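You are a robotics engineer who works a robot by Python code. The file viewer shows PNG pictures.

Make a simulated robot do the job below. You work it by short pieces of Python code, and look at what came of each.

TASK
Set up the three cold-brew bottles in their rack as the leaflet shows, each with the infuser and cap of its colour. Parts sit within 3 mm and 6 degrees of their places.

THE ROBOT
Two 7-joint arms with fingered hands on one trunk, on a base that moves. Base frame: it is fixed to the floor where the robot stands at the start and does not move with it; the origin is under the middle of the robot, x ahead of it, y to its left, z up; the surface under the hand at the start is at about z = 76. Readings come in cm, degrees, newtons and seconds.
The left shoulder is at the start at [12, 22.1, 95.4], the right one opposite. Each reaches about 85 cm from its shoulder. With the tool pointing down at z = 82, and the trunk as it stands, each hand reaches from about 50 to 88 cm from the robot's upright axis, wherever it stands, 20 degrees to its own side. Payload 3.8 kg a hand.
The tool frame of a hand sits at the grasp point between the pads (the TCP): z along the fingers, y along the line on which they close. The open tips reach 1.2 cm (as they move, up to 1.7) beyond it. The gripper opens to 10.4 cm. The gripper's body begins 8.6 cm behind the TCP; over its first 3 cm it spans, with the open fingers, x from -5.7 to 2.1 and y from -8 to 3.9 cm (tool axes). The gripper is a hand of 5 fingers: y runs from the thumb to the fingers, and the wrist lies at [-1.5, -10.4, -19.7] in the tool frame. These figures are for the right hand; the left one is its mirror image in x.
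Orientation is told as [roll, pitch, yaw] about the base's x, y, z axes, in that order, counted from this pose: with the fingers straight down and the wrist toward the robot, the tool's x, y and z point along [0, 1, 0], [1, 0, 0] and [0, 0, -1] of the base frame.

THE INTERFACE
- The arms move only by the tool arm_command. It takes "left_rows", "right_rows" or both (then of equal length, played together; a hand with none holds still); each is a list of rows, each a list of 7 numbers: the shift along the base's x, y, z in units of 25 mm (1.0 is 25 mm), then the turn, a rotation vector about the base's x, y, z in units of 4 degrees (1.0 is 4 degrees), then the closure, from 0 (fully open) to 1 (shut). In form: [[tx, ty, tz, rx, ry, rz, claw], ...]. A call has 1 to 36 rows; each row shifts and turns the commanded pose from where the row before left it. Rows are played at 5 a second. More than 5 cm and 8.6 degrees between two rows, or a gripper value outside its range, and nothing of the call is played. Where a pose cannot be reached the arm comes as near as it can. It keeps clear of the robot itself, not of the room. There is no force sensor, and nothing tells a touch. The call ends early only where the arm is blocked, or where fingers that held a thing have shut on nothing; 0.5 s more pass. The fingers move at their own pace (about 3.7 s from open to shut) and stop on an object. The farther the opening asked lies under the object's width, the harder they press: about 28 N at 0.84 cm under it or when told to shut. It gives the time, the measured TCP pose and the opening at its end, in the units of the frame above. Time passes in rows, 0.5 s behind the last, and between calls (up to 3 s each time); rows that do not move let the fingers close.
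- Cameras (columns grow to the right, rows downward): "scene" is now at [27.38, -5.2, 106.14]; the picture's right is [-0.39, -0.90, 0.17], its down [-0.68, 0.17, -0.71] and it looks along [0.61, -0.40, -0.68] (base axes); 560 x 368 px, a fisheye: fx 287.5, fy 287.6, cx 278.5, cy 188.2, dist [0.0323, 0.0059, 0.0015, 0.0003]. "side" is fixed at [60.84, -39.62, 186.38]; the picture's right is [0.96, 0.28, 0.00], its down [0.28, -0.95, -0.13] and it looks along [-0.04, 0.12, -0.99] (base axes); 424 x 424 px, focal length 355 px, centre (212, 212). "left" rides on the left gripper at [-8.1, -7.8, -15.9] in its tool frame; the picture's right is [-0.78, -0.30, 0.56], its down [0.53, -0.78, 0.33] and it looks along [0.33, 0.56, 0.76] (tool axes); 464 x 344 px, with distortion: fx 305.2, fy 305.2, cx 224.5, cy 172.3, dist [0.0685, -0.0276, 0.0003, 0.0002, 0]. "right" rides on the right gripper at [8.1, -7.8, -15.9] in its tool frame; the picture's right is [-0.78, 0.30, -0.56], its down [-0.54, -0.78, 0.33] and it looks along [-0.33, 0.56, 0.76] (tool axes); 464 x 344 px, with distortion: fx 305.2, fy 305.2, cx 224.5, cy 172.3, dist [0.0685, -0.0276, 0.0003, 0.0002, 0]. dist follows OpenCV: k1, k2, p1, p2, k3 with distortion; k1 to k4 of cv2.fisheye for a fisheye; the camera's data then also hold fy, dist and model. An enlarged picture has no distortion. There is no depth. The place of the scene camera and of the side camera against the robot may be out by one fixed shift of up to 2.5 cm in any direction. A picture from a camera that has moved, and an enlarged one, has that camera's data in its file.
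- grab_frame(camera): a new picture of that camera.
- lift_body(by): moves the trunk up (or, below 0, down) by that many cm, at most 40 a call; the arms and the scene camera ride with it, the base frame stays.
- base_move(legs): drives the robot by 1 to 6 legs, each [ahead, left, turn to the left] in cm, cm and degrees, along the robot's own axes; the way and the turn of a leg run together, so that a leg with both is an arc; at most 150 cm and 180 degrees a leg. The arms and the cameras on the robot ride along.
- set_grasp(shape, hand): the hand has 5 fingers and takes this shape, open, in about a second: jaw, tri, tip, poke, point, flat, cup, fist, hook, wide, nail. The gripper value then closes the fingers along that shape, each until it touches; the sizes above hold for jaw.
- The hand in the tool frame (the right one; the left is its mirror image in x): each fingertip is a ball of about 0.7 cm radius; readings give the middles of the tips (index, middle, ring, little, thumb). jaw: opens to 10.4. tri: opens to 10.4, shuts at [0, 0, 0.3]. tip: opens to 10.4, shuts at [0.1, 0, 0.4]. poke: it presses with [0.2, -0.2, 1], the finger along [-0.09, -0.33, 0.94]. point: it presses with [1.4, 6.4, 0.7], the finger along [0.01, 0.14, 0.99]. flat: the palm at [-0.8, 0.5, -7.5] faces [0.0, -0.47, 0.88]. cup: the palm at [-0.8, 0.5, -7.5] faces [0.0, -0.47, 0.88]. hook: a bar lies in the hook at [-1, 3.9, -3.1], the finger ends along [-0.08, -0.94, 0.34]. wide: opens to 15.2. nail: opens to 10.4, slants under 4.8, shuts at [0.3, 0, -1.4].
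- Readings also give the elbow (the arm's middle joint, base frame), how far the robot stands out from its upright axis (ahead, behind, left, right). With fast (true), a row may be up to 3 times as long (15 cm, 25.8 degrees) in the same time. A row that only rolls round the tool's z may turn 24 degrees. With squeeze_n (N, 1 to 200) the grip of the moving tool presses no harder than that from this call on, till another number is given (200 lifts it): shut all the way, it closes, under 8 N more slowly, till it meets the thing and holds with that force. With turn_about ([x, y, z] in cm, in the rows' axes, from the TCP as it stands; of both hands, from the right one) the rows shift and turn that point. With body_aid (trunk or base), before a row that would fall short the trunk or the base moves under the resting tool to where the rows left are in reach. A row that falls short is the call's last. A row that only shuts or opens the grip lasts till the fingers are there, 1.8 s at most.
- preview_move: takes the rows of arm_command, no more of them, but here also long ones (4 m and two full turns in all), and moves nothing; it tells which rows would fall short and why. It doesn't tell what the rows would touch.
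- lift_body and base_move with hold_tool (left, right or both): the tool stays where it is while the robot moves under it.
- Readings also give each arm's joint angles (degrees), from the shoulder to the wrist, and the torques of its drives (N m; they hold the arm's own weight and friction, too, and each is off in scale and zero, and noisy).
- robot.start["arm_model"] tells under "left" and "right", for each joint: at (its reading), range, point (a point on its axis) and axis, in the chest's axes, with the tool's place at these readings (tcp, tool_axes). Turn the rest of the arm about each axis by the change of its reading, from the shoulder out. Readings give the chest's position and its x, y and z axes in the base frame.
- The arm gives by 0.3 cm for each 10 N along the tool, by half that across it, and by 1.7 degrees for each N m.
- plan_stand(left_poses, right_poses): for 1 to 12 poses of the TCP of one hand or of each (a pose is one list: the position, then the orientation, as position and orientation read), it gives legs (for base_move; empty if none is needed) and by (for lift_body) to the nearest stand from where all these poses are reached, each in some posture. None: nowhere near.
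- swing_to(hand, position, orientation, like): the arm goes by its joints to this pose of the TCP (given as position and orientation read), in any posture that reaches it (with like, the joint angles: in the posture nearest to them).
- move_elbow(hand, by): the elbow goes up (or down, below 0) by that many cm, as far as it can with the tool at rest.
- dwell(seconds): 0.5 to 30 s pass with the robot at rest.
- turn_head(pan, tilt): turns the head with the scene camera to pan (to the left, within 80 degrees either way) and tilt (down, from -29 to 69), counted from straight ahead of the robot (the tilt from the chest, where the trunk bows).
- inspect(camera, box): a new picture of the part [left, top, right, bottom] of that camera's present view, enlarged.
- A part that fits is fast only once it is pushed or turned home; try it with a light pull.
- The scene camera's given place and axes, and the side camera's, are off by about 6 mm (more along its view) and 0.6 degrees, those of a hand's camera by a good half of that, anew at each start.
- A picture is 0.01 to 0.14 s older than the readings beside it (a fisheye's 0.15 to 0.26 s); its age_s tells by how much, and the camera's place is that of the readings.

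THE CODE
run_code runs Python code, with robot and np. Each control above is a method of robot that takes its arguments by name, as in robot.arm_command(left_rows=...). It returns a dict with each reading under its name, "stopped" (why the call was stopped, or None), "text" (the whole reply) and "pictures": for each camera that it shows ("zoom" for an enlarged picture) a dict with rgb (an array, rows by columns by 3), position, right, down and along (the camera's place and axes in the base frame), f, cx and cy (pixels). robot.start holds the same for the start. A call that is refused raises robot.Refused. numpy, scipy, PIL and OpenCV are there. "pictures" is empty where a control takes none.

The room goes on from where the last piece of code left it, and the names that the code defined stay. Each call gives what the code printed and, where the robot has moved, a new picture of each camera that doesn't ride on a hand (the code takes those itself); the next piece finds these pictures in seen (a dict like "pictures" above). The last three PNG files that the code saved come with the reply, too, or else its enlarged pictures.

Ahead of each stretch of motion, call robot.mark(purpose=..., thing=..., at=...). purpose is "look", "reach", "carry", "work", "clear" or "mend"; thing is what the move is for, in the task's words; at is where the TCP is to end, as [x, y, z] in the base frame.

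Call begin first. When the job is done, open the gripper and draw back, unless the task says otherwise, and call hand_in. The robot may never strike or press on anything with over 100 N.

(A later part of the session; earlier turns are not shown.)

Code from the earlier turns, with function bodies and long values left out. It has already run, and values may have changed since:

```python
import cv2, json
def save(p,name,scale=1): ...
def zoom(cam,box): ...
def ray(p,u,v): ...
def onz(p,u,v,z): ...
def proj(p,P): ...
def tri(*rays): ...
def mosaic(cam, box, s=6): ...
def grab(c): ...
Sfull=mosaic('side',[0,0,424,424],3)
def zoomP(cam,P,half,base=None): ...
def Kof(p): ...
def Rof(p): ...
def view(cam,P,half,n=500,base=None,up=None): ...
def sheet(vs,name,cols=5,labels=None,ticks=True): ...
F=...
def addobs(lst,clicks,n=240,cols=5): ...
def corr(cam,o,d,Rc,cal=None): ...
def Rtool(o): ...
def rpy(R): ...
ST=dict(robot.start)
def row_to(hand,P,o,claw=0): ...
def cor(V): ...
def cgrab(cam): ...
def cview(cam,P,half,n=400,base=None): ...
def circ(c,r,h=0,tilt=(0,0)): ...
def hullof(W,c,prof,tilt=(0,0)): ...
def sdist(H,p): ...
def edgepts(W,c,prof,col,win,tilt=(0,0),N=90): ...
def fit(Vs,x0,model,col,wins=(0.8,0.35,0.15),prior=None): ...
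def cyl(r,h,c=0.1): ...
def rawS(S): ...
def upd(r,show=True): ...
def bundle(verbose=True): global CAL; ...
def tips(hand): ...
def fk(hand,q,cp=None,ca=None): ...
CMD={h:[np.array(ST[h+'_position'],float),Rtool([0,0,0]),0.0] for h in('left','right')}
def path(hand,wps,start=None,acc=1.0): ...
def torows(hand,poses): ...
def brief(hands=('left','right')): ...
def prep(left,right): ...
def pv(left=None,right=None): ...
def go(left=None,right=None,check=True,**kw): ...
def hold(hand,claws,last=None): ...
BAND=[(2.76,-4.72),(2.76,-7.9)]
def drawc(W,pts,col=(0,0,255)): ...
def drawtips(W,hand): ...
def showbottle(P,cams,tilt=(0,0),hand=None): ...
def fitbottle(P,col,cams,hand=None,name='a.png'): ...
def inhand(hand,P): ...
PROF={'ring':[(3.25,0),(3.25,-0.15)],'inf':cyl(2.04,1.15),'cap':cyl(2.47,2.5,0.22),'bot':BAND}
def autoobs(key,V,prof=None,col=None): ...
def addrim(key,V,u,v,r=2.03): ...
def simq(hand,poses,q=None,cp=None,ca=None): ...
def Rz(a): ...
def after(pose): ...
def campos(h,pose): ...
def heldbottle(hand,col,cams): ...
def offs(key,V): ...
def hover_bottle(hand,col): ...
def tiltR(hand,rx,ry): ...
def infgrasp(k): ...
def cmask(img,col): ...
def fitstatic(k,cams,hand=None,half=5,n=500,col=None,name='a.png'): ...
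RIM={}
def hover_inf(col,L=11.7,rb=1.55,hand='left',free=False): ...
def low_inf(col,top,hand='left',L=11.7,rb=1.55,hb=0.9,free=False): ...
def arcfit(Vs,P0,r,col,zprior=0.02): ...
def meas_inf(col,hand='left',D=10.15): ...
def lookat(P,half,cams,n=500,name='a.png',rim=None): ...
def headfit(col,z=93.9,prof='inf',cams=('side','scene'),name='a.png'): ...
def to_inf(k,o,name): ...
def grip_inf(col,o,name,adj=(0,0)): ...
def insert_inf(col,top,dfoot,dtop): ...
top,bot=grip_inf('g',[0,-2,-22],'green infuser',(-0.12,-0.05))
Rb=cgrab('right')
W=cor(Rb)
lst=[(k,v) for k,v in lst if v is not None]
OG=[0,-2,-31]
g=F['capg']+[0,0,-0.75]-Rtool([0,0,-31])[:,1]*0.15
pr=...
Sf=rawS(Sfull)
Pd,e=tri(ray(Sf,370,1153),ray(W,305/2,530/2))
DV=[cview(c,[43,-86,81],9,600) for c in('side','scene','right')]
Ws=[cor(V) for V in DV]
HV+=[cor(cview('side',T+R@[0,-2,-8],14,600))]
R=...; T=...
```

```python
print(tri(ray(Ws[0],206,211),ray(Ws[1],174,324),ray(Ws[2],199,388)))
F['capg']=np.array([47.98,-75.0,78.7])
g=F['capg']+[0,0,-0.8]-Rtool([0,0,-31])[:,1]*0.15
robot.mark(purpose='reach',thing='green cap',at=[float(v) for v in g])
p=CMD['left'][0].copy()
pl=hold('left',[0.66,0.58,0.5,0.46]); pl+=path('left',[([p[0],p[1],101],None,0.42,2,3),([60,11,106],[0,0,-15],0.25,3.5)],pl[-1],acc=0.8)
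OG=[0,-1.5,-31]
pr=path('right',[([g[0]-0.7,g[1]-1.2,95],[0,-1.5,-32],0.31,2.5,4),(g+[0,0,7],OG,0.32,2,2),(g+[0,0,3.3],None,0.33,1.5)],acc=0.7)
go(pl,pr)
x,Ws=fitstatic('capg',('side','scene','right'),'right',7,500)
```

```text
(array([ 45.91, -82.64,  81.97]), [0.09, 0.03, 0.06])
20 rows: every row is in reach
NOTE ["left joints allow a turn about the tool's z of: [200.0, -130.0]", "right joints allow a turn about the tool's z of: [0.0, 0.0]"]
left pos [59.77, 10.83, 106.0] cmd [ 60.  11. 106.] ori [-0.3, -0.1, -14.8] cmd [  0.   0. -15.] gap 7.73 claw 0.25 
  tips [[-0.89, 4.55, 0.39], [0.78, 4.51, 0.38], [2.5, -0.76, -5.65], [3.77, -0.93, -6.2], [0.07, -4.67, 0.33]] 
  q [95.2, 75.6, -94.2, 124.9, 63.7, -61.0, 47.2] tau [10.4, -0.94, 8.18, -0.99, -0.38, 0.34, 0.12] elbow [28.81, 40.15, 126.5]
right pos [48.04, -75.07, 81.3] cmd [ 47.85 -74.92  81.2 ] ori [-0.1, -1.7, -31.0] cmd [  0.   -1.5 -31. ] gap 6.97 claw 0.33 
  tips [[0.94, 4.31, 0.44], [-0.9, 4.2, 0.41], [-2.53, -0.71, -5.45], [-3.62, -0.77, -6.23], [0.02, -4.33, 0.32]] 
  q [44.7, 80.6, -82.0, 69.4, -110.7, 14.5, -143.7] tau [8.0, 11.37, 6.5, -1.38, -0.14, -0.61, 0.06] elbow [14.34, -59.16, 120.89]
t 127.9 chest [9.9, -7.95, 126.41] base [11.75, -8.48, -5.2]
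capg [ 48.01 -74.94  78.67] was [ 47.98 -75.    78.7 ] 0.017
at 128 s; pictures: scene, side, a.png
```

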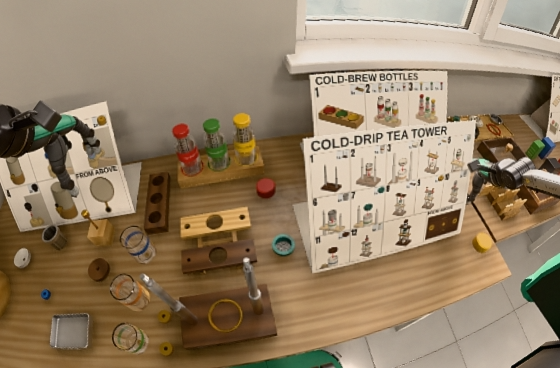

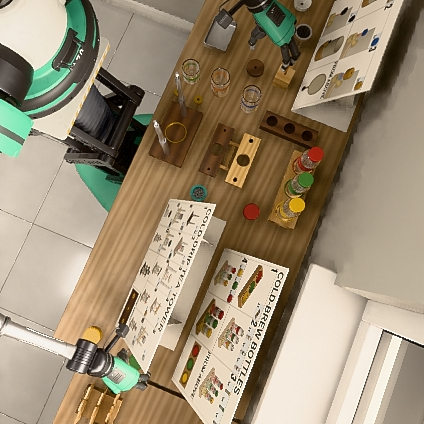

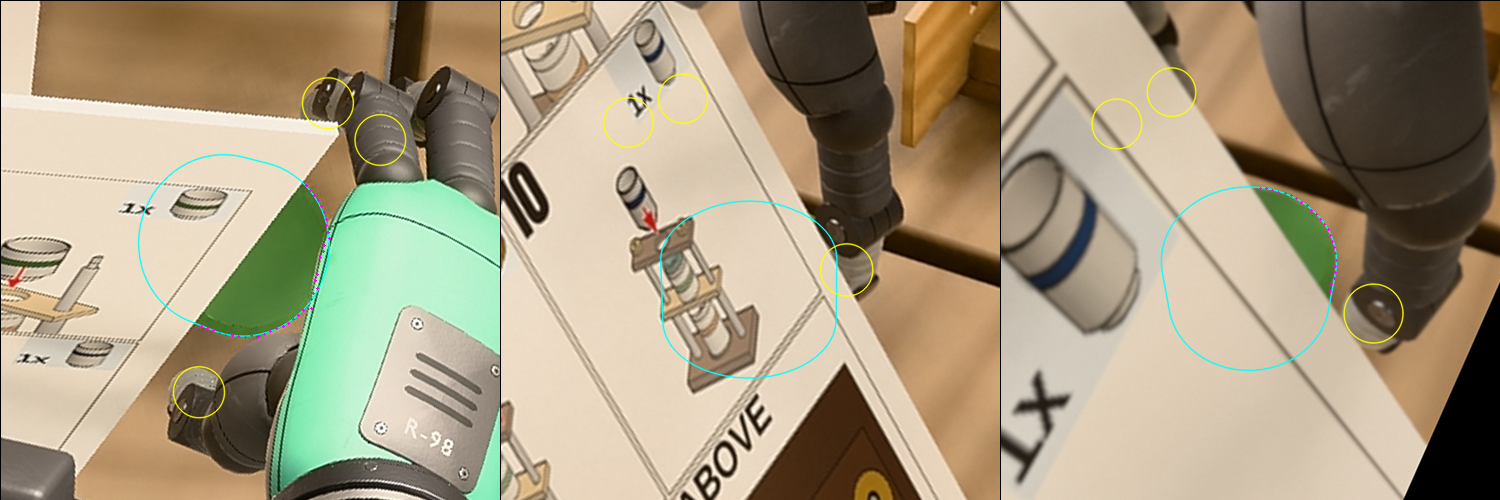

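```python
p=CMD['right'][0]+[-0.12,0.12,-3.35]
pr=path('right',[(p,None,0.37,1.1)],acc=0.6); pr+=hold('right',[0.44,0.51,0.58,0.7],pr[-1])
go(None,pr,squeeze_n=20)
HEAD={}
out=[]
PROF['head']=cyl(2.04,1.15,0.13)
for c in 'rgy':
    HEAD[c],w=headfit(c,prof='head',name=None); out+=w
sheet(out+[cview(c,F['capg'],7,450) for c in('side','right')],'a.png',4)
OP=[0,-1.5,12]
tg=HEAD['g']-Rtool([0,0,12])[:,1]*0.2+[-0.05,0.08,0]; tg[2]=96.6
pr=path('right',[(p+[0,0,4],None,None,1.5),([47,-76,95],[0,-1.5,-33],None,2.5,3),([46,-75,110],[0,-1.5,-33],None,3,4),([66,-24,111],[0,-1.5,0],None,4,6),([tg[0],tg[1],106],OP,None,3,4),(tg,None,None,2)],acc=0.8)
print(len(pr)); pv(None,pr[:36]); print(simq('right',pr)[::5].round())
```

```text
9 rows: every row is in reach
NOTE ["right joints allow a turn about the tool's z of: [0.0, 0.0]"]
right pos [47.78, -74.84, 77.87] cmd [ 47.73 -74.8   77.85] ori [-0.1, -1.7, -31.0] cmd [  0.   -1.5 -31. ] gap 4.15 claw 0.7 
  tips [[0.9, 2.77, 0.47], [-0.92, 2.91, 0.4], [-2.46, -0.74, -6.08], [-3.58, -0.69, -6.69], [-0.02, -2.83, 0.28]] 
  q [42.3, 76.1, -82.6, 64.1, -111.9, 11.2, -142.2] tau [8.2, 11.45, 5.67, -1.34, -0.04, -0.59, 0.01] elbow [16.01, -58.47, 119.12]
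t 131.2 chest [9.89, -7.95, 126.41] base [11.76, -8.48, -5.2]
r top [79.6  -5.2  93.79] rel rim [0.06 0.   1.19] 0.012
g top [ 78.76 -12.83  93.8 ] rel rim [0.04 0.   1.19] 0.015
y top [ 78.23 -20.28  93.8 ] rel rim [0.12 0.   1.18] 0.013
39
36 rows: every row is in reach
[[  43.   77.  -83.   65. -111.   12. -143.   16.  -59.  119.]
 [  48.   89.  -79.   79. -109.   21. -145.   12.  -60.  124.]
 [  55.  101.  -70.   90. -100.   37. -153.    7.  -59.  129.]
 [  60.  104.  -58.  104. -102.   55. -148.    6.  -59.  130.]
 [  62.   82.  -52.  116. -117.   71. -134.   15.  -59.  125.]
 [  71.   49.  -58.  109. -129.   84. -131.   30.  -53.  120.]
 [  76.   22.  -65.   79. -133.   75. -141.   38.  -41.  120.]
 [  75.    6.  -68.   51. -133.   59. -152.   40.  -33.  119.]]
at 131 s; pictures: scene, side, a.png
```

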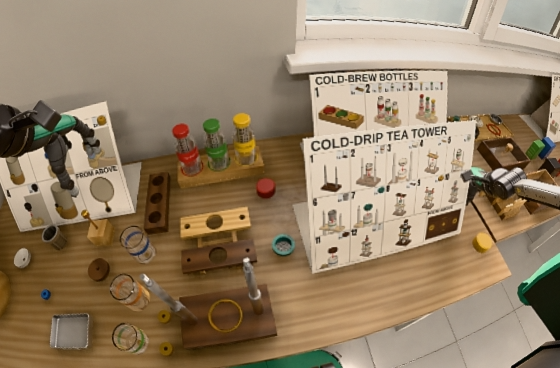

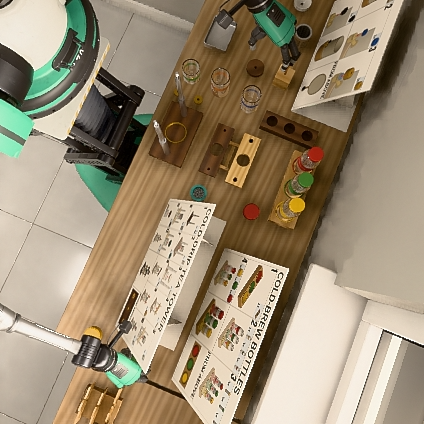

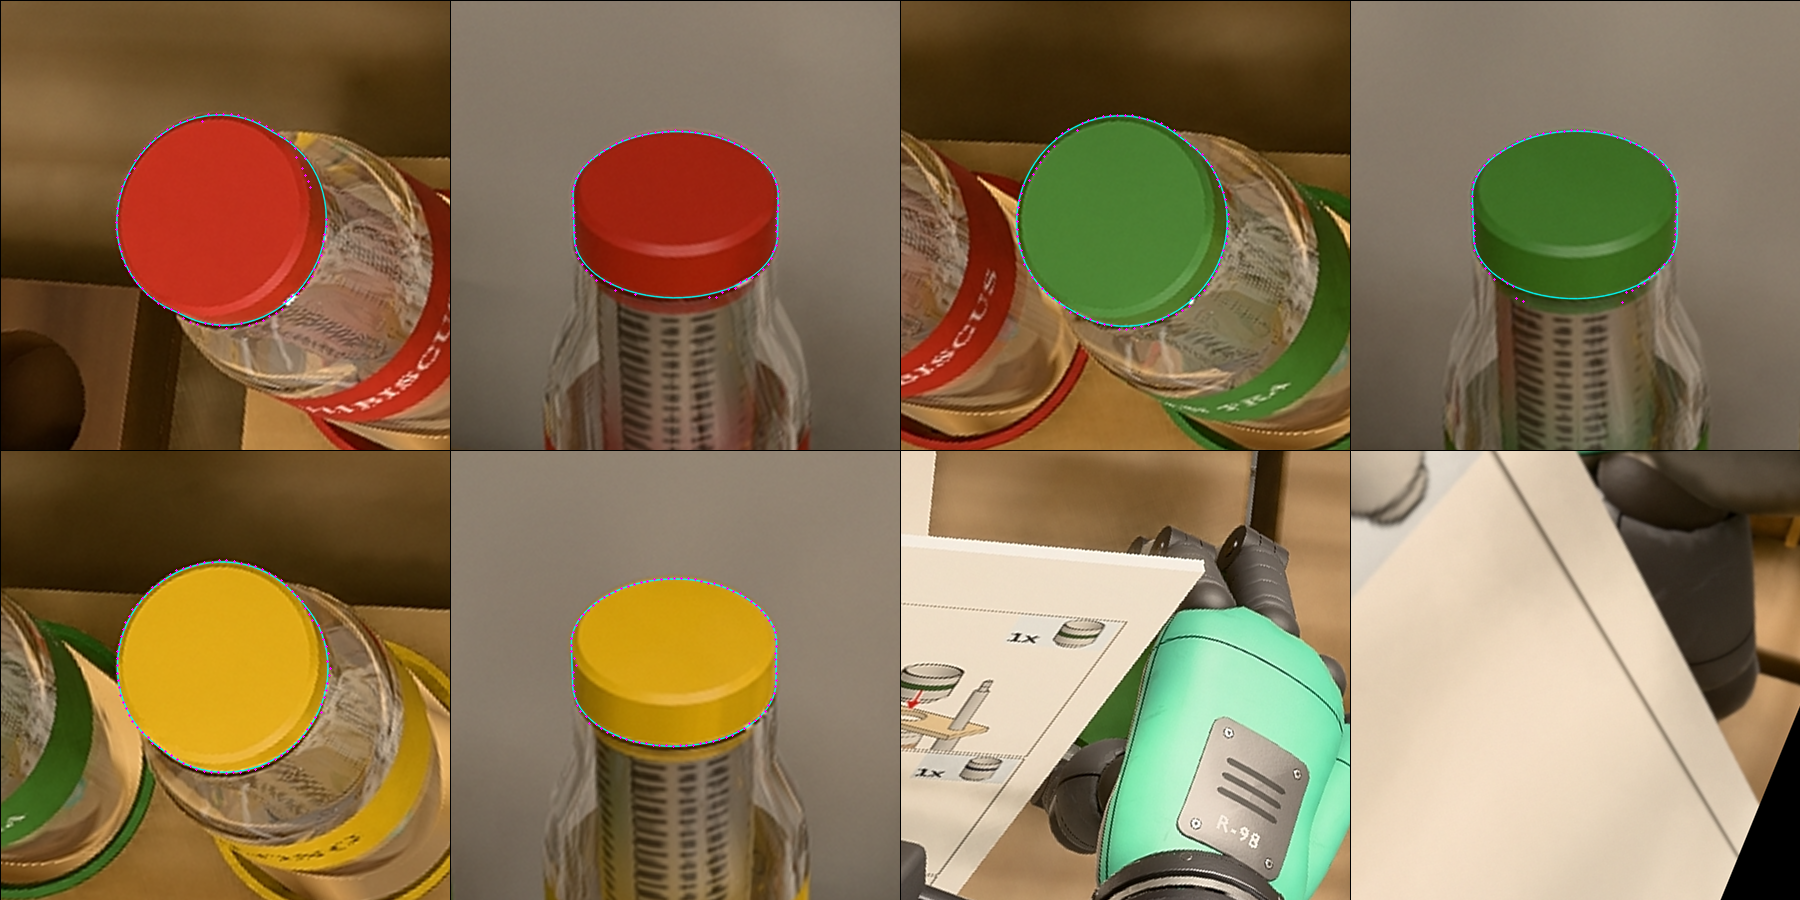

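```python
tg[2]=96.4
robot.mark(purpose='carry',thing='green cap',at=[float(tg[0]),float(tg[1]),93.3])
pr=path('right',[(p+[0,0,3],None,None,1.6),([47,-76,95],[0,-1.5,-33],None,3,3),([46,-75,110],[0,-1.5,-33],None,3.4,4),([66,-24,110],[0,-1.5,0],None,4.4,6),([tg[0],tg[1],105],OP,None,3.4,4),(tg,None,None,2)],acc=0.8)
go(None,pr)
def meas_cap(col,hand='right',mc=None):
    T=np.array(ST[hand+'_position']); R=Rtool(ST[hand+'_orientation']); P0=T+R@[0,0.2,-0.8]
    Vs=[cview(c,(P0+HEAD[col])/2-[0,0,1],4.5,600) for c in('side','scene',hand)]
    x,e,Ws=fit(Vs,P0,lambda x:(x[:3],PROF['cap'],(0,0)),mc or col,wins=(0.5,0.25,0.12),prior=[.05,.05,.2])
    for W in Ws: drawc(W,circ(HEAD[col],2.04,-1.15),(255,255,0))
    print('cap top',x,e,'inhand',inhand(hand,x),'head-cap',HEAD[col]-x); sheet(Ws,'a.png',3); return x,Ws
x,Ws=meas_cap('g')
```

```text
35 rows: every row is in reach
NOTE ["right joints allow a turn about the tool's z of: [40.0, -10.0]"]
right pos [78.55, -12.56, 96.57] cmd [ 78.52 -12.79  96.4 ] ori [0.1, -2.0, 12.2] cmd [-0.  -1.5 12. ] gap 4.09 claw 0.7 
  tips [[0.8, 2.78, 0.43], [-0.92, 2.91, 0.4], [-2.5, -0.49, -6.49], [-3.72, -0.54, -7.05], [0.15, -2.75, 0.27]] 
  q [73.8, 5.9, -72.9, 49.2, -131.3, 53.6, -150.9] tau [18.26, -0.73, 5.71, 3.43, -0.36, -0.76, 0.1] elbow [39.74, -33.15, 117.99]
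t 138.6 chest [10.02, -7.81, 126.43] base [11.76, -8.48, -5.2]
cap top [ 79.04 -12.74  97.06] 0.017 inhand [-0.27  0.46 -0.47] head-cap [-0.27 -0.09 -3.26]
at 139 s; pictures: scene, side, a.png
```

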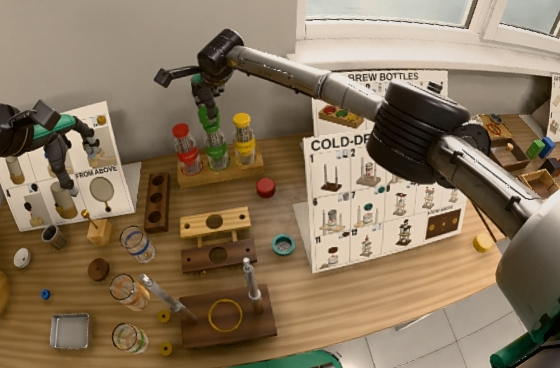

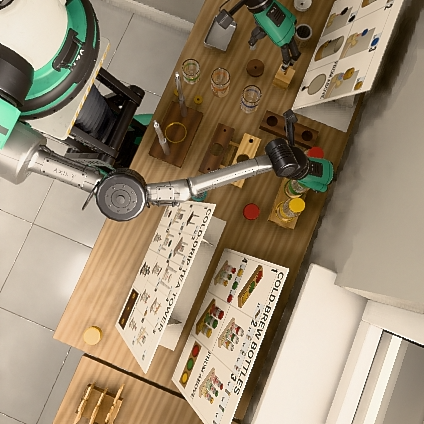

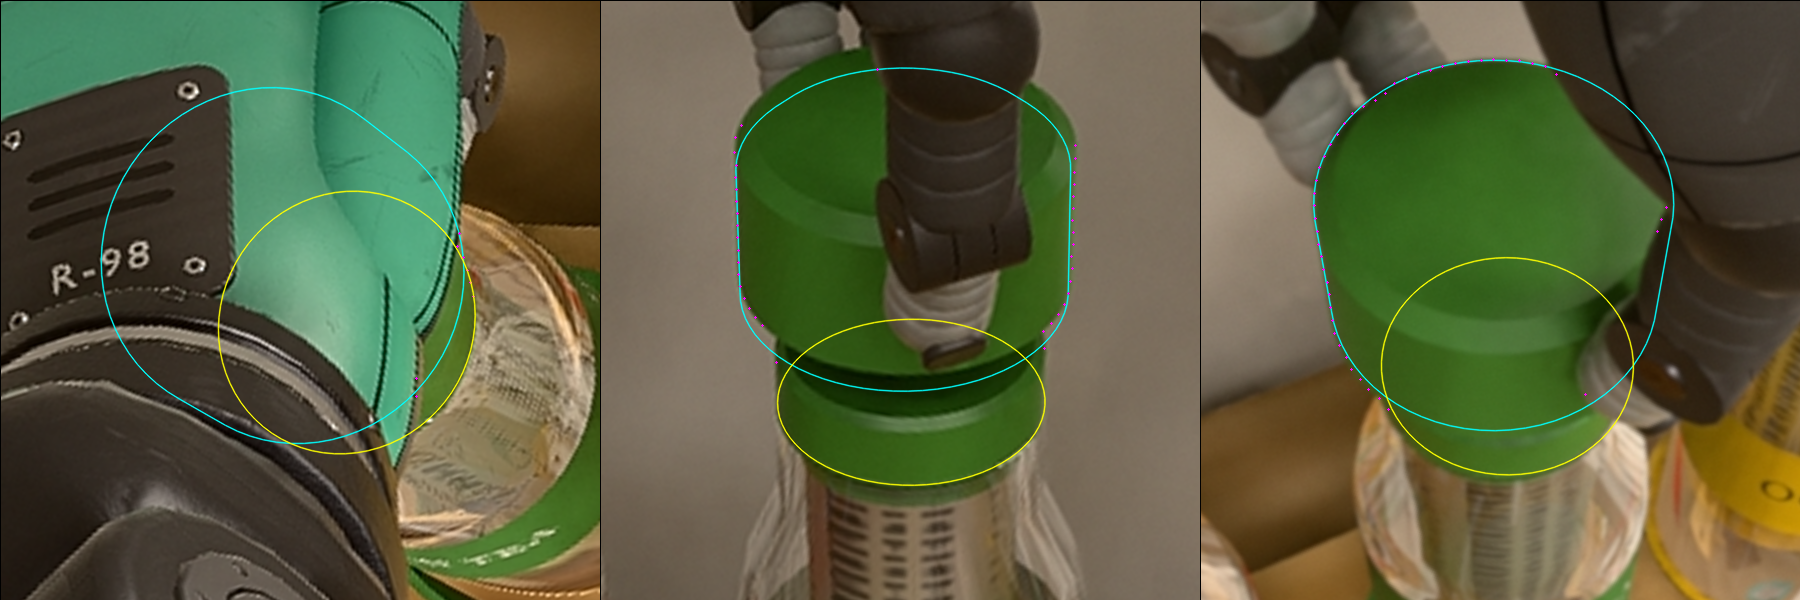

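```python
u1=proj(Ws[1],x)[0]+[3,-19.5];u2=proj(Ws[2],x)[0]+[4,2]
P,e=tri(ray(Ws[1],*u1),ray(Ws[2],*u2)); print(P,e,'z97.3:',onz(Ws[1],*u1,97.3),onz(Ws[2],*u2,97.3))
PROF['cap']=cyl(2.5,2.53,0.25)
x2,e,W2=fit([w['raw'] for w in Ws[1:]],P,lambda x:(x[:3],PROF['cap'],(0,0)),'g',wins=(0.2,0.1),prior=[.05,.05,.2]); print(x2,HEAD['g']-x2)
for w in W2:
    for r_,h in PROF['cap']: drawc(w,circ(x2,r_,h))
sheet(W2,'a.png',2)
```

```text
[ 78.76 -12.69  97.5 ] [0.11, 0.11] z97.3: [ 79.17 -12.78  97.3 ] [ 78.82 -12.67  97.3 ]
[ 78.96 -12.76  97.52] [-0.19 -0.07 -3.72]
at 139 s; pictures: a.png
```

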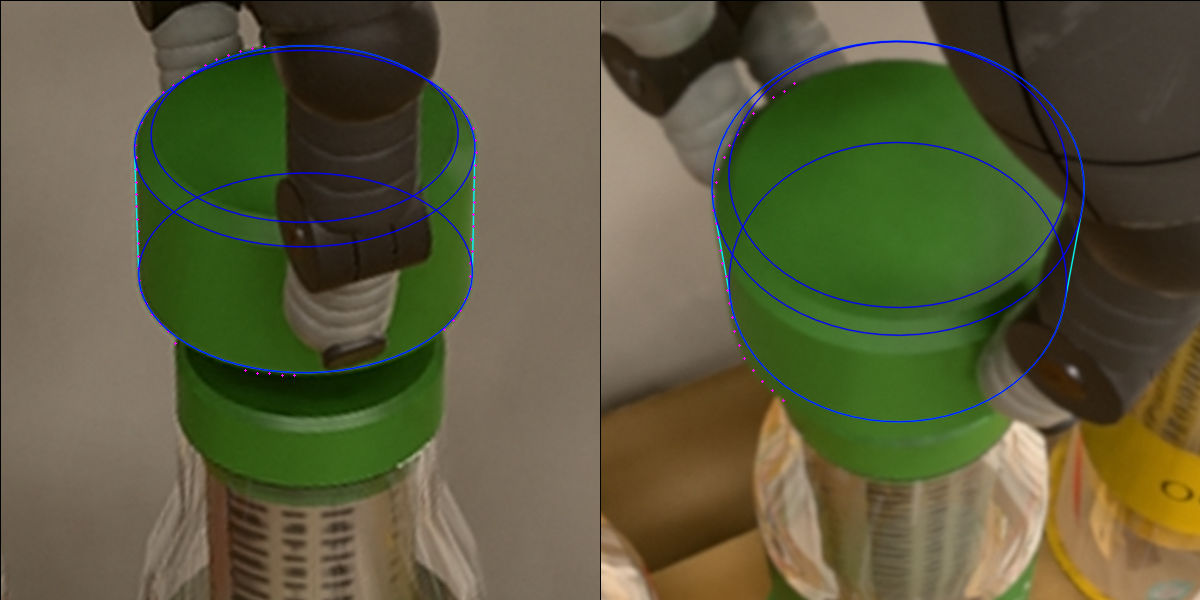

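```python
def force(hand,tau0):
    q=np.array(ST[hand+'_joint angles'],float); p,_=fk(hand,q); J=np.zeros((7,3))
    for i in range(7):
        q2=q.copy();q2[i]+=.1; J[i]=(fk(hand,q2)[0][7]-p[7])/100/np.radians(.1)
    w=np.array([1,1,1,1,4,4,4.]); dt=np.array(ST[hand+'_joint torques'])-tau0
    f=np.linalg.lstsq(np.vstack([J*w[:,None],0.05*np.eye(3)]),np.r_[-dt*w,0,0,0],rcond=None)[0]; print('force on tool',f); return f
tau0=np.array(ST['right_joint torques'])
p=CMD['right'][0]+[-0.03,-0.08,0]
go(None,path('right',[(p+[0,0,-0.5],None,None,0.5),(p+[0,0,-3.3],None,None,0.5)],acc=0.5))
force('right',tau0)
def capview(col,ztop,cams=('side','scene','right'),name='a.png',n=600):
    Ws=[cor(V) for V in [cview(c,HEAD[col]-[0,0,2],5,n) for c in cams] if V is not None]; P=np.r_[HEAD[col][:2],ztop]
    for w in Ws:
        for r_,h in PROF['cap'][::2]: drawc(w,circ(P,r_,h))
        drawc(w,circ(RIM[col],2.76,-4.72),(255,255,0))
    if name: sheet(Ws,name,len(Ws))
    return Ws
Ws=capview('g',94.3)
```

```text
8 rows: every row is in reach
NOTE ["right joints allow a turn about the tool's z of: [40.0, -10.0]"]
right pos [78.54, -12.74, 93.39] cmd [ 78.49 -12.87  93.1 ] ori [-0.1, -1.8, 12.2] cmd [-0.  -1.5 12. ] gap 4.1 claw 0.7 
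  tips [[0.8, 2.78, 0.43], [-0.92, 2.91, 0.4], [-2.5, -0.49, -6.49], [-3.72, -0.54, -7.05], [0.01, -2.76, 0.31]] 
  q [71.7, 4.5, -74.3, 45.7, -132.0, 50.0, -151.3] tau [16.08, 0.13, 4.13, 2.51, -0.37, -0.14, 0.02] elbow [39.62, -32.56, 116.87]
t 140.7 chest [9.97, -7.79, 126.43] base [11.75, -8.47, -5.2]
force on tool [0.9  1.14 3.25]
at 141 s; pictures: scene, side, a.png
```

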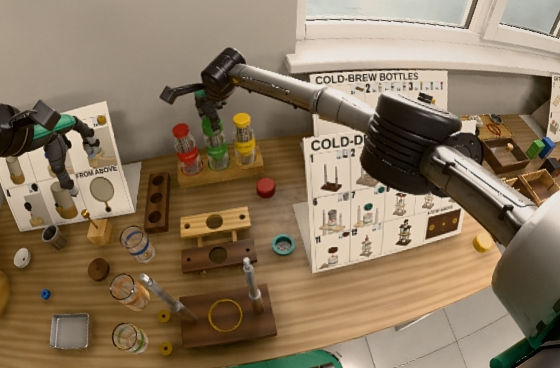

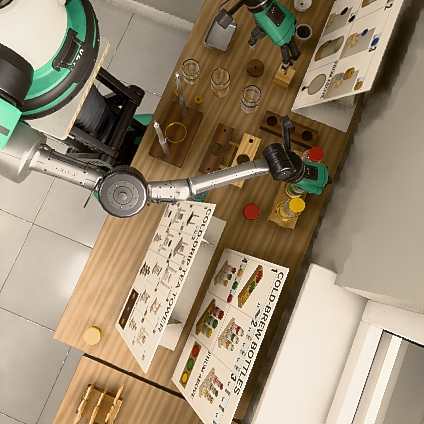

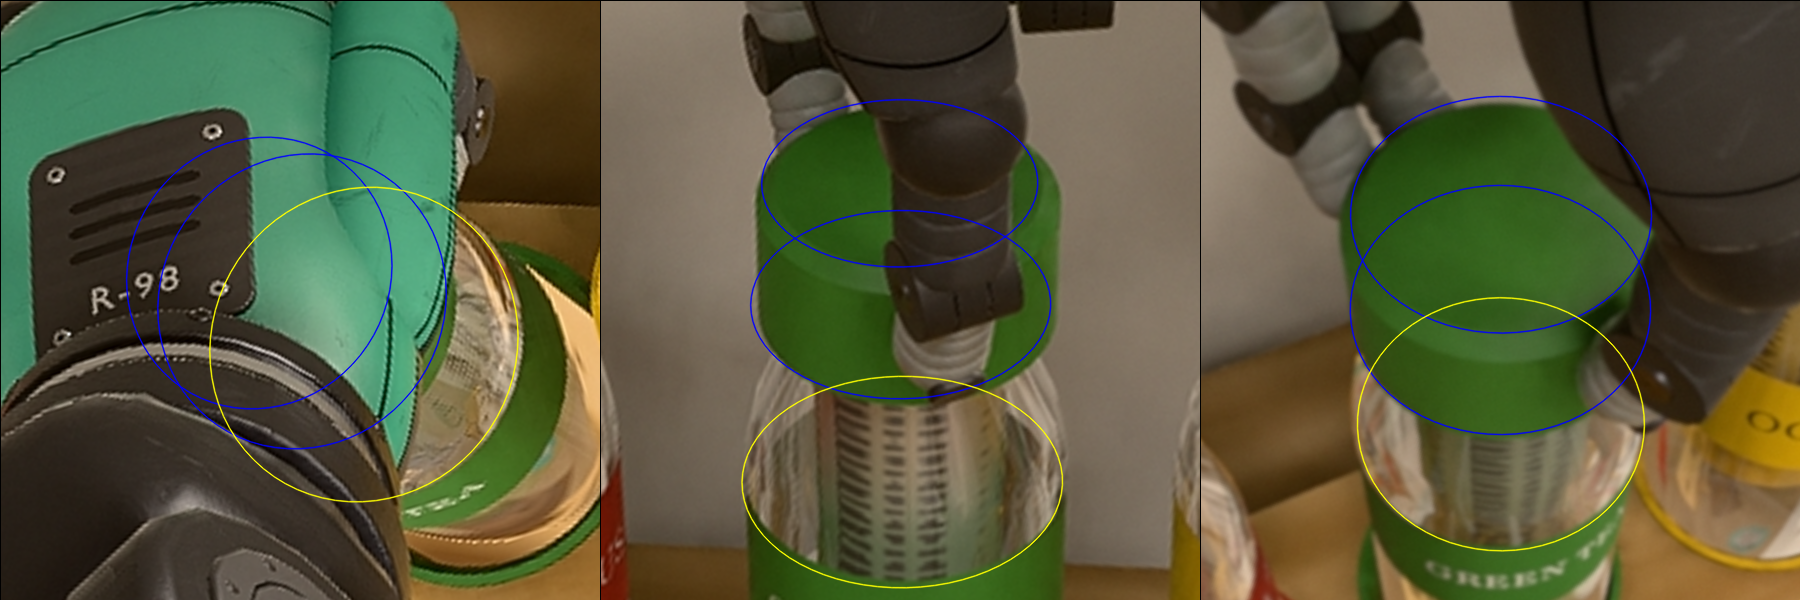

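```python
def capheight(col,z0=94.2,mc=None):
    # cap top against the rack's ring in the same head-camera picture
    b=cgrab('scene'); V=cview('scene',HEAD[col]-[0,0,1],4.5,500,b); W=cor(V); P=np.r_[HEAD[col][:2],z0]
    x,e,W1=fit([V],[0,0],lambda x:(P+x[0]*W['right']+[0,0,x[1]],PROF['cap'],(0,0)),mc or col,wins=(0.5,0.25,0.1))
    V2=cview('scene',RIM[col]-[0,0,6.3],4.5,500,b)
    y,e2,W2=fit([V2],[0,0],lambda x:(RIM[col]+x[0]*W['right']+[0,0,x[1]],BAND,(0,0)),col,wins=(0.8,0.3,0.1))
    print(col,'cap: sideways %.2f top %.2f | bottle: sideways %.2f up %.2f | cap over rim %.2f'%(x[0],z0+x[1],y[0],y[1],z0+x[1]-RIM[col][2]-y[1]),e,e2)
    return W1+W2
A=capheight('g')
robot.mark(purpose='work',thing='green cap',at=[78.5,-12.85,93.0])
p=CMD['right'][0].copy()
pr=path('right',[(p+[0,0,-0.55],None,None,0.2)],acc=0.3)
go(None,pr); force('right',tau0)
Bv=capheight('g'); sheet(A+Bv,'a.png',2)
```

```text
g cap: sideways 0.12 top 94.18 | bottle: sideways 0.08 up -0.10 | cap over rim 1.67 0.005 0.009
4 rows: every row is in reach
NOTE ["right joints allow a turn about the tool's z of: [40.0, -10.0]"]
right pos [78.6, -12.75, 93.3] cmd [ 78.49 -12.87  92.55] ori [-0.2, -1.8, 12.3] cmd [-0.  -1.5 12. ] gap 4.1 claw 0.7 
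  tips [[0.8, 2.78, 0.43], [-0.92, 2.91, 0.4], [-2.5, -0.49, -6.49], [-3.72, -0.54, -7.05], [0.01, -2.76, 0.31]] 
  q [71.7, 4.0, -74.3, 44.7, -131.9, 49.4, -151.6] tau [12.14, -0.11, 2.23, 0.95, -0.13, 0.42, -0.07] elbow [39.35, -32.38, 116.82]
t 141.7 chest [9.81, -7.97, 126.4] base [11.75, -8.48, -5.2]
force on tool [0.56 0.56 9.8 ]
g cap: sideways 0.03 top 94.14 | bottle: sideways 0.06 up -0.09 | cap over rim 1.62 0.008 0.007
at 142 s; pictures: scene, side, a.png
```

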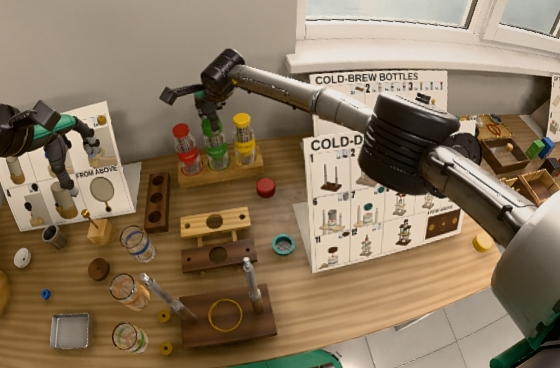

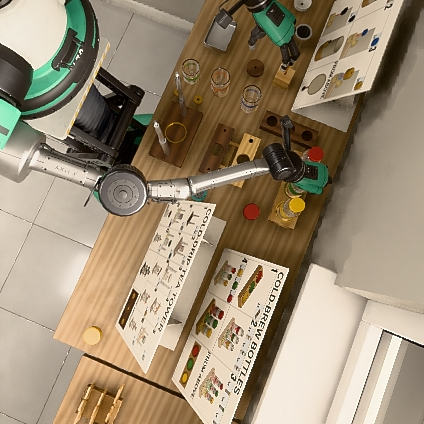

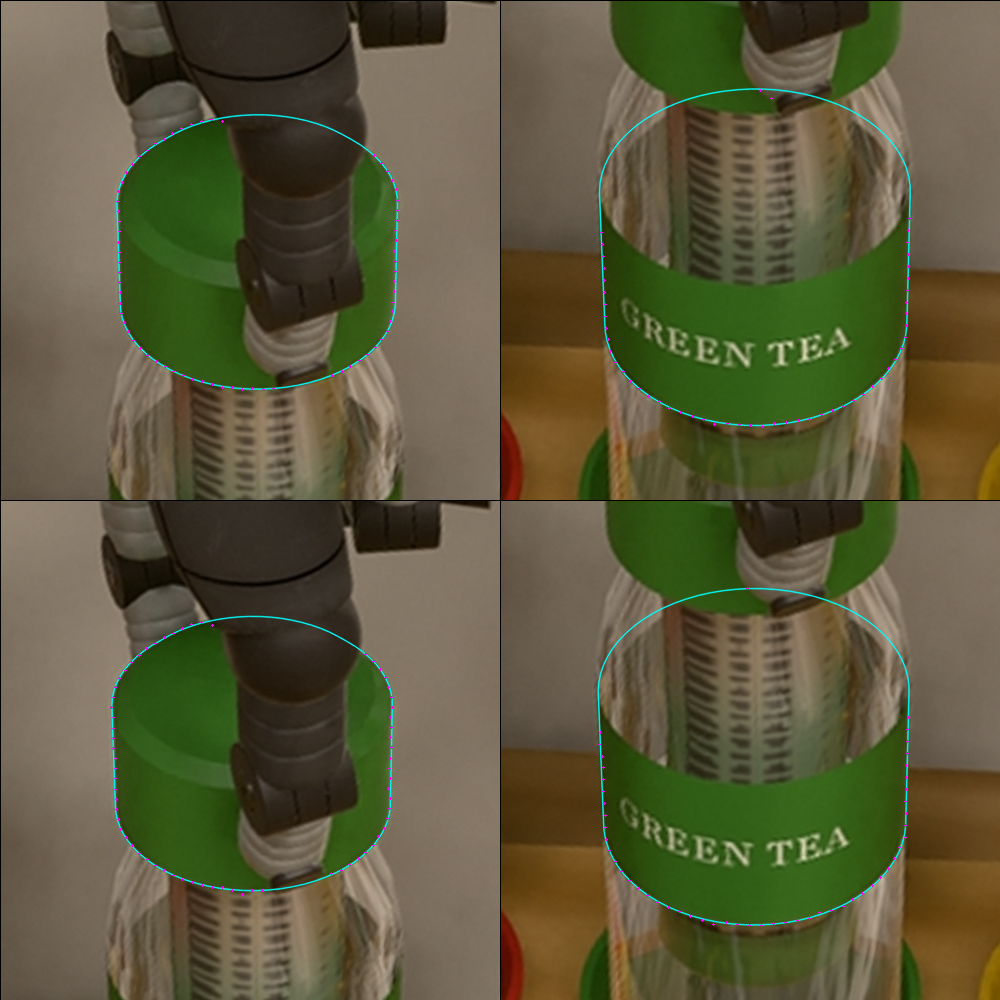

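```python
go(None,path('right',[(p+[0,0,-1.2],None,None,0.25)],acc=0.3)); force('right',tau0)
A=capheight('g')
go(None,path('right',[(p+[0,0,0.75],None,None,0.4)],acc=0.3)); force('right',tau0)
Bv=capheight('g',94.6); sheet(A+Bv,'a.png',2)
```

```text
4 rows: every row is in reach
NOTE ["right joints allow a turn about the tool's z of: [40.0, -10.0]"]
right pos [78.64, -12.66, 93.21] cmd [ 78.49 -12.87  91.9 ] ori [-0.2, -2.2, 12.1] cmd [-0.  -1.5 12. ] gap 4.1 claw 0.7 
  tips [[0.93, 2.85, 0.35], [-0.92, 2.91, 0.4], [-2.5, -0.49, -6.49], [-3.72, -0.54, -7.05], [-0.12, -2.85, 0.28]] 
  q [71.6, 3.7, -74.4, 44.1, -132.0, 48.8, -151.6] tau [5.93, -0.7, -0.49, -0.5, 0.37, 1.21, -0.21] elbow [39.67, -31.85, 116.78]
t 142.8 chest [9.68, -7.88, 126.39] base [11.75, -8.48, -5.2]
force on tool [ 0.47 -0.99 19.53]
g cap: sideways 0.01 top 94.14 | bottle: sideways 0.05 up -0.09 | cap over rim 1.62 0.008 0.007
6 rows: every row is in reach
NOTE ["right joints allow a turn about the tool's z of: [40.0, -10.0]"]
right pos [78.6, -12.76, 93.67] cmd [ 78.49 -12.87  93.85] ori [-0.2, -1.7, 12.2] cmd [-0.  -1.5 12. ] gap 3.95 claw 0.7 
  tips [[0.93, 2.85, 0.35], [-0.89, 2.96, 0.35], [-2.5, -0.49, -6.49], [-3.72, -0.54, -7.05], [-0.12, -2.85, 0.28]] 
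  q [72.2, 4.6, -74.6, 45.9, -131.6, 50.3, -151.2] tau [20.16, -1.2, 6.24, 3.35, -0.27, -0.87, 0.01] elbow [39.37, -32.64, 116.76]
t 144.3 chest [10.05, -8.03, 126.38] base [11.76, -8.48, -5.2]
force on tool [ 1.3   0.25 -3.13]
g cap: sideways 0.15 top 94.19 | bottle: sideways 0.12 up -0.05 | cap over rim 1.64 0.01 0.01
at 144 s; pictures: scene, side, a.png
```

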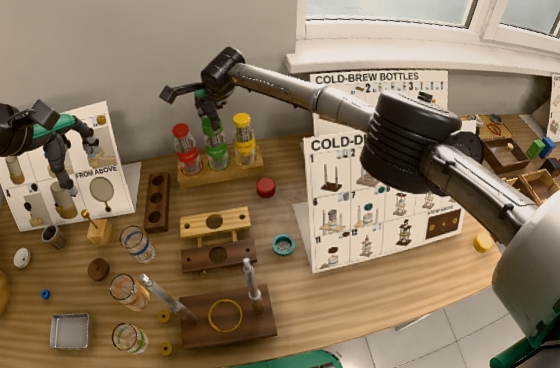

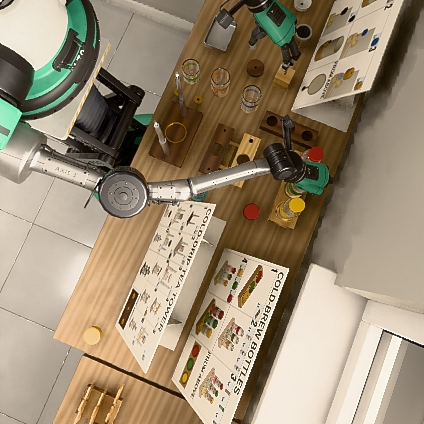

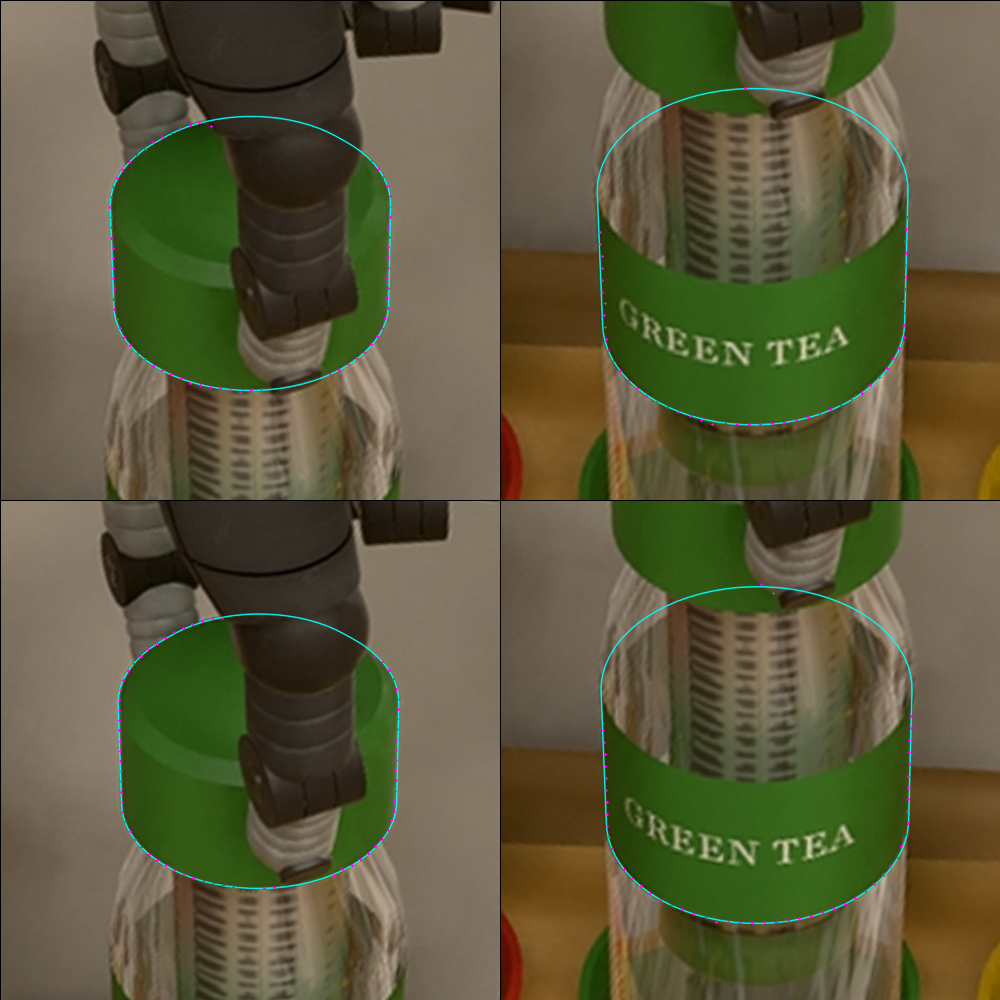

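```python
go(None,path('right',[(p+[0.05,0.2,1.2],None,None,0.3)],acc=0.3)); force('right',tau0)
Bv=capheight('g',94.6); sheet(Bv,'a.png',2)
```

```text
3 rows: every row is in reach
NOTE ["right joints allow a turn about the tool's z of: [40.0, -10.0]"]
right pos [78.58, -12.73, 94.16] cmd [ 78.54 -12.67  94.3 ] ori [-0.1, -1.7, 12.2] cmd [-0.  -1.5 12. ] gap 3.95 claw 0.7 
  tips [[0.93, 2.85, 0.35], [-0.89, 2.96, 0.35], [-2.5, -0.49, -6.49], [-3.72, -0.54, -7.05], [-0.12, -2.85, 0.28]] 
  q [71.5, 4.5, -72.0, 46.6, -133.5, 51.7, -151.7] tau [20.16, -1.56, 5.83, 3.5, -0.34, -0.99, 0.08] elbow [39.51, -32.36, 116.71]
t 145.2 chest [10.05, -8.02, 126.4] base [11.75, -8.48, -5.2]
force on tool [ 0.32 -0.25 -2.49]
g cap: sideways 0.01 top 95.06 | bottle: sideways 0.02 up 0.88 | cap over rim 1.58 0.012 0.008
at 145 s; pictures: scene, side, a.png
```

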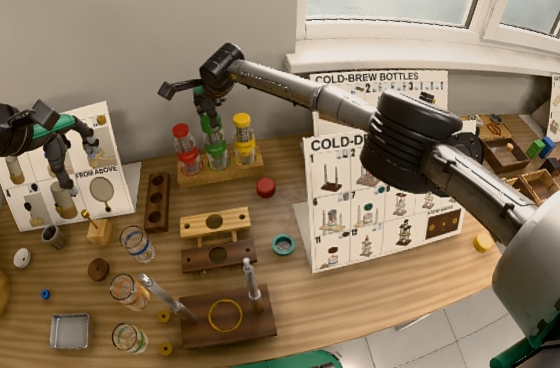

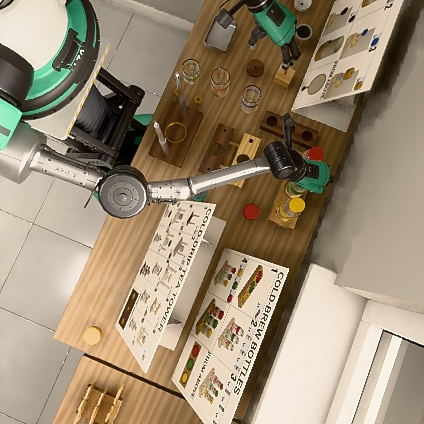

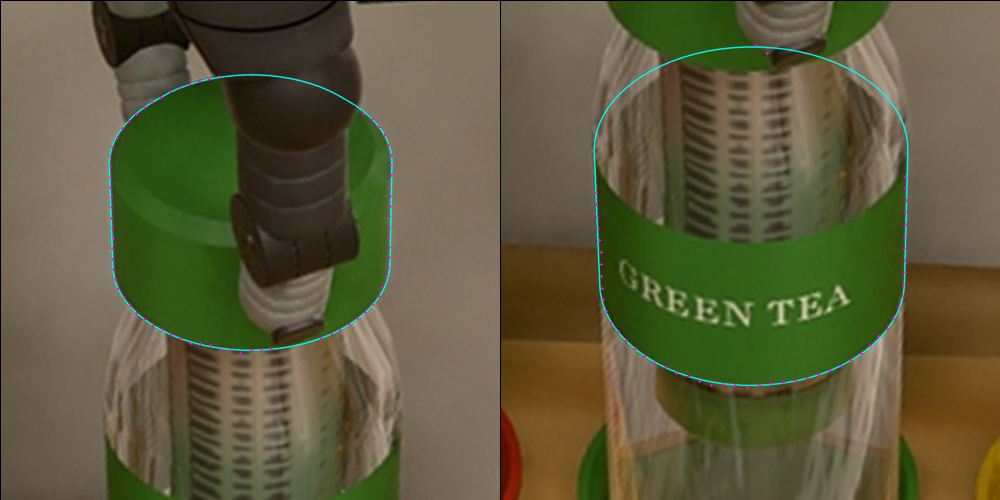

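```python
go(None,path('right',[(p+[0.07,0.25,0.0],None,None,0.4)],acc=0.3)); force('right',tau0)
Bv=capheight('g'); sheet(Bv,'a.png',2)
def to_capy(yaw):
    g=F['capy']+[0,0,-0.8]-Rtool([0,0,yaw])[:,1]*0.2; p=CMD['right'][0]
    pr=hold('right',[0.6,0.52,0.44,0.39])
    pr+=path('right',[([p[0]-0.1,p[1],100],None,0.36,2.2,2),([72,-17,110],[0,-1.5,5],0.34,4,5),([45,-58,110],[0,-1.5,-25],None,4.6,6),([g[0],g[1],101],[0,-1.5,yaw],None,4.4,5),(g+[0,0,3.3],None,None,3.6)],pr[-1],acc=1.0)
    return pr,g
for yaw in(-25,-38,-50,-60):
    pr,g=to_capy(yaw); print(yaw,len(pr)); pv(None,pr[:34]+[[g,pr[-1][1],0.3]]); print(simq('right',pr+[[g,pr[-1][1],0.3]])[-11::2].round())
```

```text
5 rows: every row is in reach
NOTE ["right joints allow a turn about the tool's z of: [40.0, -10.0]"]
right pos [78.5, -12.51, 93.44] cmd [ 78.56 -12.62  93.1 ] ori [-0.3, -1.8, 12.2] cmd [-0.  -1.5 12. ] gap 3.96 claw 0.7 
  tips [[0.93, 2.85, 0.35], [-0.94, 2.97, 0.41], [-2.5, -0.49, -6.49], [-3.72, -0.54, -7.05], [-0.12, -2.85, 0.28]] 
  q [71.0, 3.8, -72.4, 45.3, -133.6, 50.5, -151.8] tau [16.75, -1.39, 4.56, 3.45, -0.14, -0.53, 0.06] elbow [39.31, -32.15, 116.51]
t 146.3 chest [9.95, -7.95, 126.52] base [11.75, -8.48, -5.2]
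force on tool [ 0.72 -0.75  2.2 ]
g cap: sideways -0.12 top 94.19 | bottle: sideways -0.03 up 0.00 | cap over rim 1.58 0.011 0.009
-25 34
35 rows: right hand would fall short: row 28 (row 28: joint 7 at its end (1 is at the shoulder); short by 3.7 cm and 0.0 degrees; another posture of the arm reaches the last pose; with body_aid the robot looks for a place from which the rows are in reach)
[[  63.  126.  -78.  120.  -97.   35. -156.   -3.  -54.  134.]
 [  66.  126.  -90.  111.  -87.   26. -172.   -4.  -54.  133.]
 [  65.  119. -101.  105.  -93.   15. -171.   -1.  -56.  131.]
 [  69.  111. -113.   98. -109.    7. -155.    2.  -58.  128.]
 [  85.  107. -131.   93. -122.    5. -145.    2.  -58.  125.]
 [ 106.  106. -147.   87. -130.    3. -139.    3.  -58.  122.]]
-38 34
35 rows: every row is in reach
[[  62.  125.  -77.  122. -107.   38. -140.   -3.  -55.  134.]
 [  62.  126.  -88.  115. -110.   28. -140.   -3.  -54.  134.]
 [  66.  119. -101.  110. -126.   22. -127.   -2.  -56.  131.]
 [  78.  112. -118.  103. -145.   18. -112.    0.  -57.  127.]
 [  89.  108. -133.   97. -156.   17. -102.    2.  -58.  125.]
 [ 106.  106. -147.   91. -164.   15.  -93.    3.  -58.  122.]]
-50 34
35 rows: right hand would fall short: row 35 (row 35: joint 3, 5 at its end (1 is at the shoulder); short by 1.1 cm and 0.0 degrees; another posture of the arm reaches the last pose; with body_aid the robot looks for a place from which the rows are in reach)
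[[  62.  125.  -76.  124. -114.   43. -127.   -3.  -55.  134.]
 [  62.  125.  -87.  118. -123.   36. -118.   -3.  -55.  134.]
 [  65.  118.  -99.  113. -138.   32. -105.   -1.  -56.  131.]
 [  71.  110. -113.  106. -155.   28.  -90.    2.  -58.  128.]
 [  76.  104. -124.  100. -164.   26.  -79.    4.  -59.  126.]
 [  87.   98. -140.   94. -164.   25.  -66.    7.  -59.  124.]]
-60 34
35 rows: every row is in reach
[[  62.  124.  -75.  125. -118.   47. -118.   -2.  -55.  134.]
 [  61.  123.  -85.  120. -128.   44. -105.   -2.  -55.  134.]
 [  62.  116.  -96.  115. -142.   40.  -92.    0.  -57.  131.]
 [  64.  107. -107.  107. -155.   36.  -78.    3.  -58.  128.]
 [  64.  101. -114.  102. -162.   35.  -68.    6.  -59.  127.]
 [  65.   95. -120.   96. -164.   33.  -57.    9.  -59.  125.]]
at 146 s; pictures: scene, side, a.png
```

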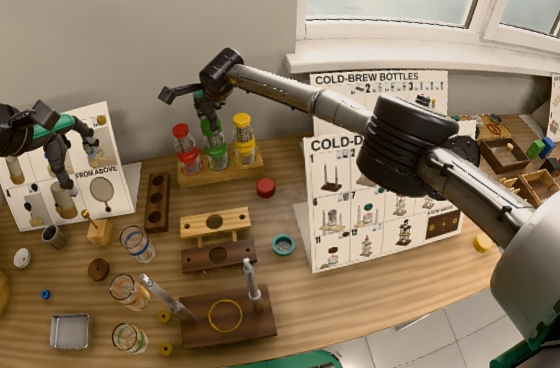

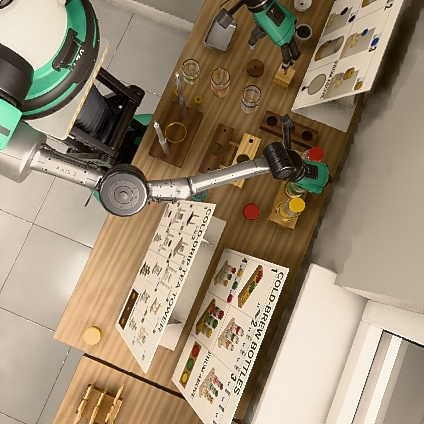

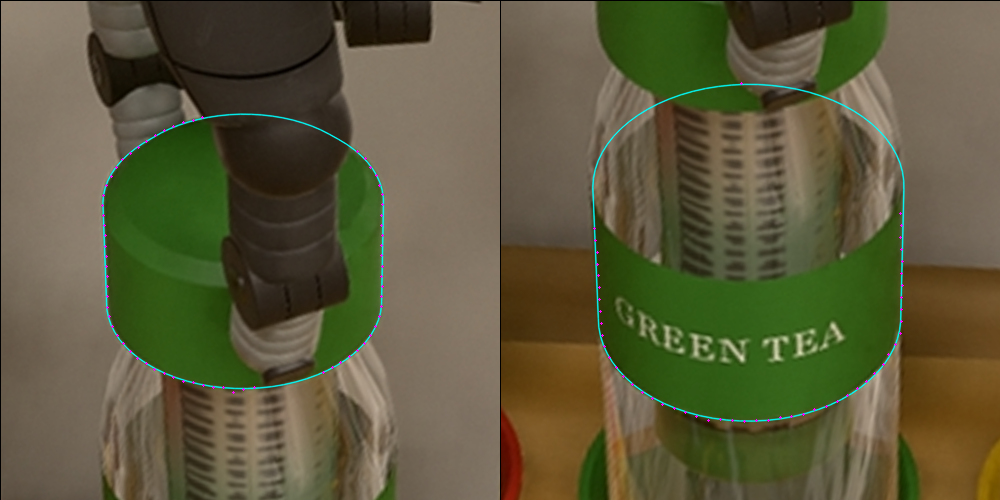

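```python
OPY=[0,-1.5,5]
tgy=HEAD['y']-Rtool([0,0,5])[:,1]*0.2+[-0.08,0.03,0]; tgy[2]=96.3
def back_capy(g,yaw,start):
    return path('right',[(g+[0,0,3],None,None,1.8),([g[0]+1,g[1],103],None,None,3.6,4),([44,-60,110],[0,-1.5,-28],None,4.2,5),([68,-25,110],[0,-1.5,0],None,4.4,6),([tgy[0],tgy[1],105],OPY,None,3.4,4),(tgy,None,None,2)],start,acc=0.9)
for yaw in(-35,-40,-62,-70):
    pr,g=to_capy(yaw); e=[g,pr[-1][1],0.3]; bk=back_capy(g,yaw,e); ps=pr[5::2]+[e]+bk[1::2]
    print(yaw,len(pr),len(bk)); pv(None,ps); s=simq('right',pr+[e]+bk); print(s[[len(pr),len(pr)+8,len(pr)+14,-1]].round())
```

```text
-35 34 32
32 rows: every row is in reach
[[ 106.  107. -147.   91. -164.   12.  -98.    3.  -58.  122.]
 [  52.  124.  -85.  112. -109.   20. -140.   -1.  -55.  136.]
 [  48.  117.  -51.  126. -105.   49. -131.    2.  -57.  135.]
 [  65.   14.  -59.   59. -142.   60. -150.   38.  -37.  115.]]
-40 34 32
32 rows: every row is in reach
[[ 106.  106. -147.   92. -164.   17.  -90.    3.  -58.  122.]
 [  68.  123.  -93.  114. -116.   30. -135.   -3.  -55.  132.]
 [  68.  112.  -65.  126. -108.   57. -134.    2.  -58.  131.]
 [  72.   17.  -72.   59. -134.   56. -145.   38.  -39.  117.]]
-62 34 32
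32 rows: every row is in reach
[[  62.   94. -117.   96. -164.   34.  -57.    9.  -59.  125.]
 [  64.  120.  -89.  118. -131.   47. -101.   -2.  -56.  132.]
 [  67.  113.  -65.  126. -108.   56. -133.    1.  -57.  131.]
 [  71.   17.  -71.   59. -134.   57. -145.   38.  -39.  117.]]
-70 35 33
32 rows: every row is in reach
[[  56.   93. -110.   96. -162.   40.  -55.   10.  -60.  125.]
 [  62.  118.  -86.  118. -132.   53.  -91.   -0.  -56.  132.]
 [  65.  118.  -67.  126. -110.   54. -129.   -0.  -56.  133.]
 [  71.   16.  -70.   59. -135.   57. -146.   38.  -38.  117.]]
at 146 s; pictures: scene, side
```

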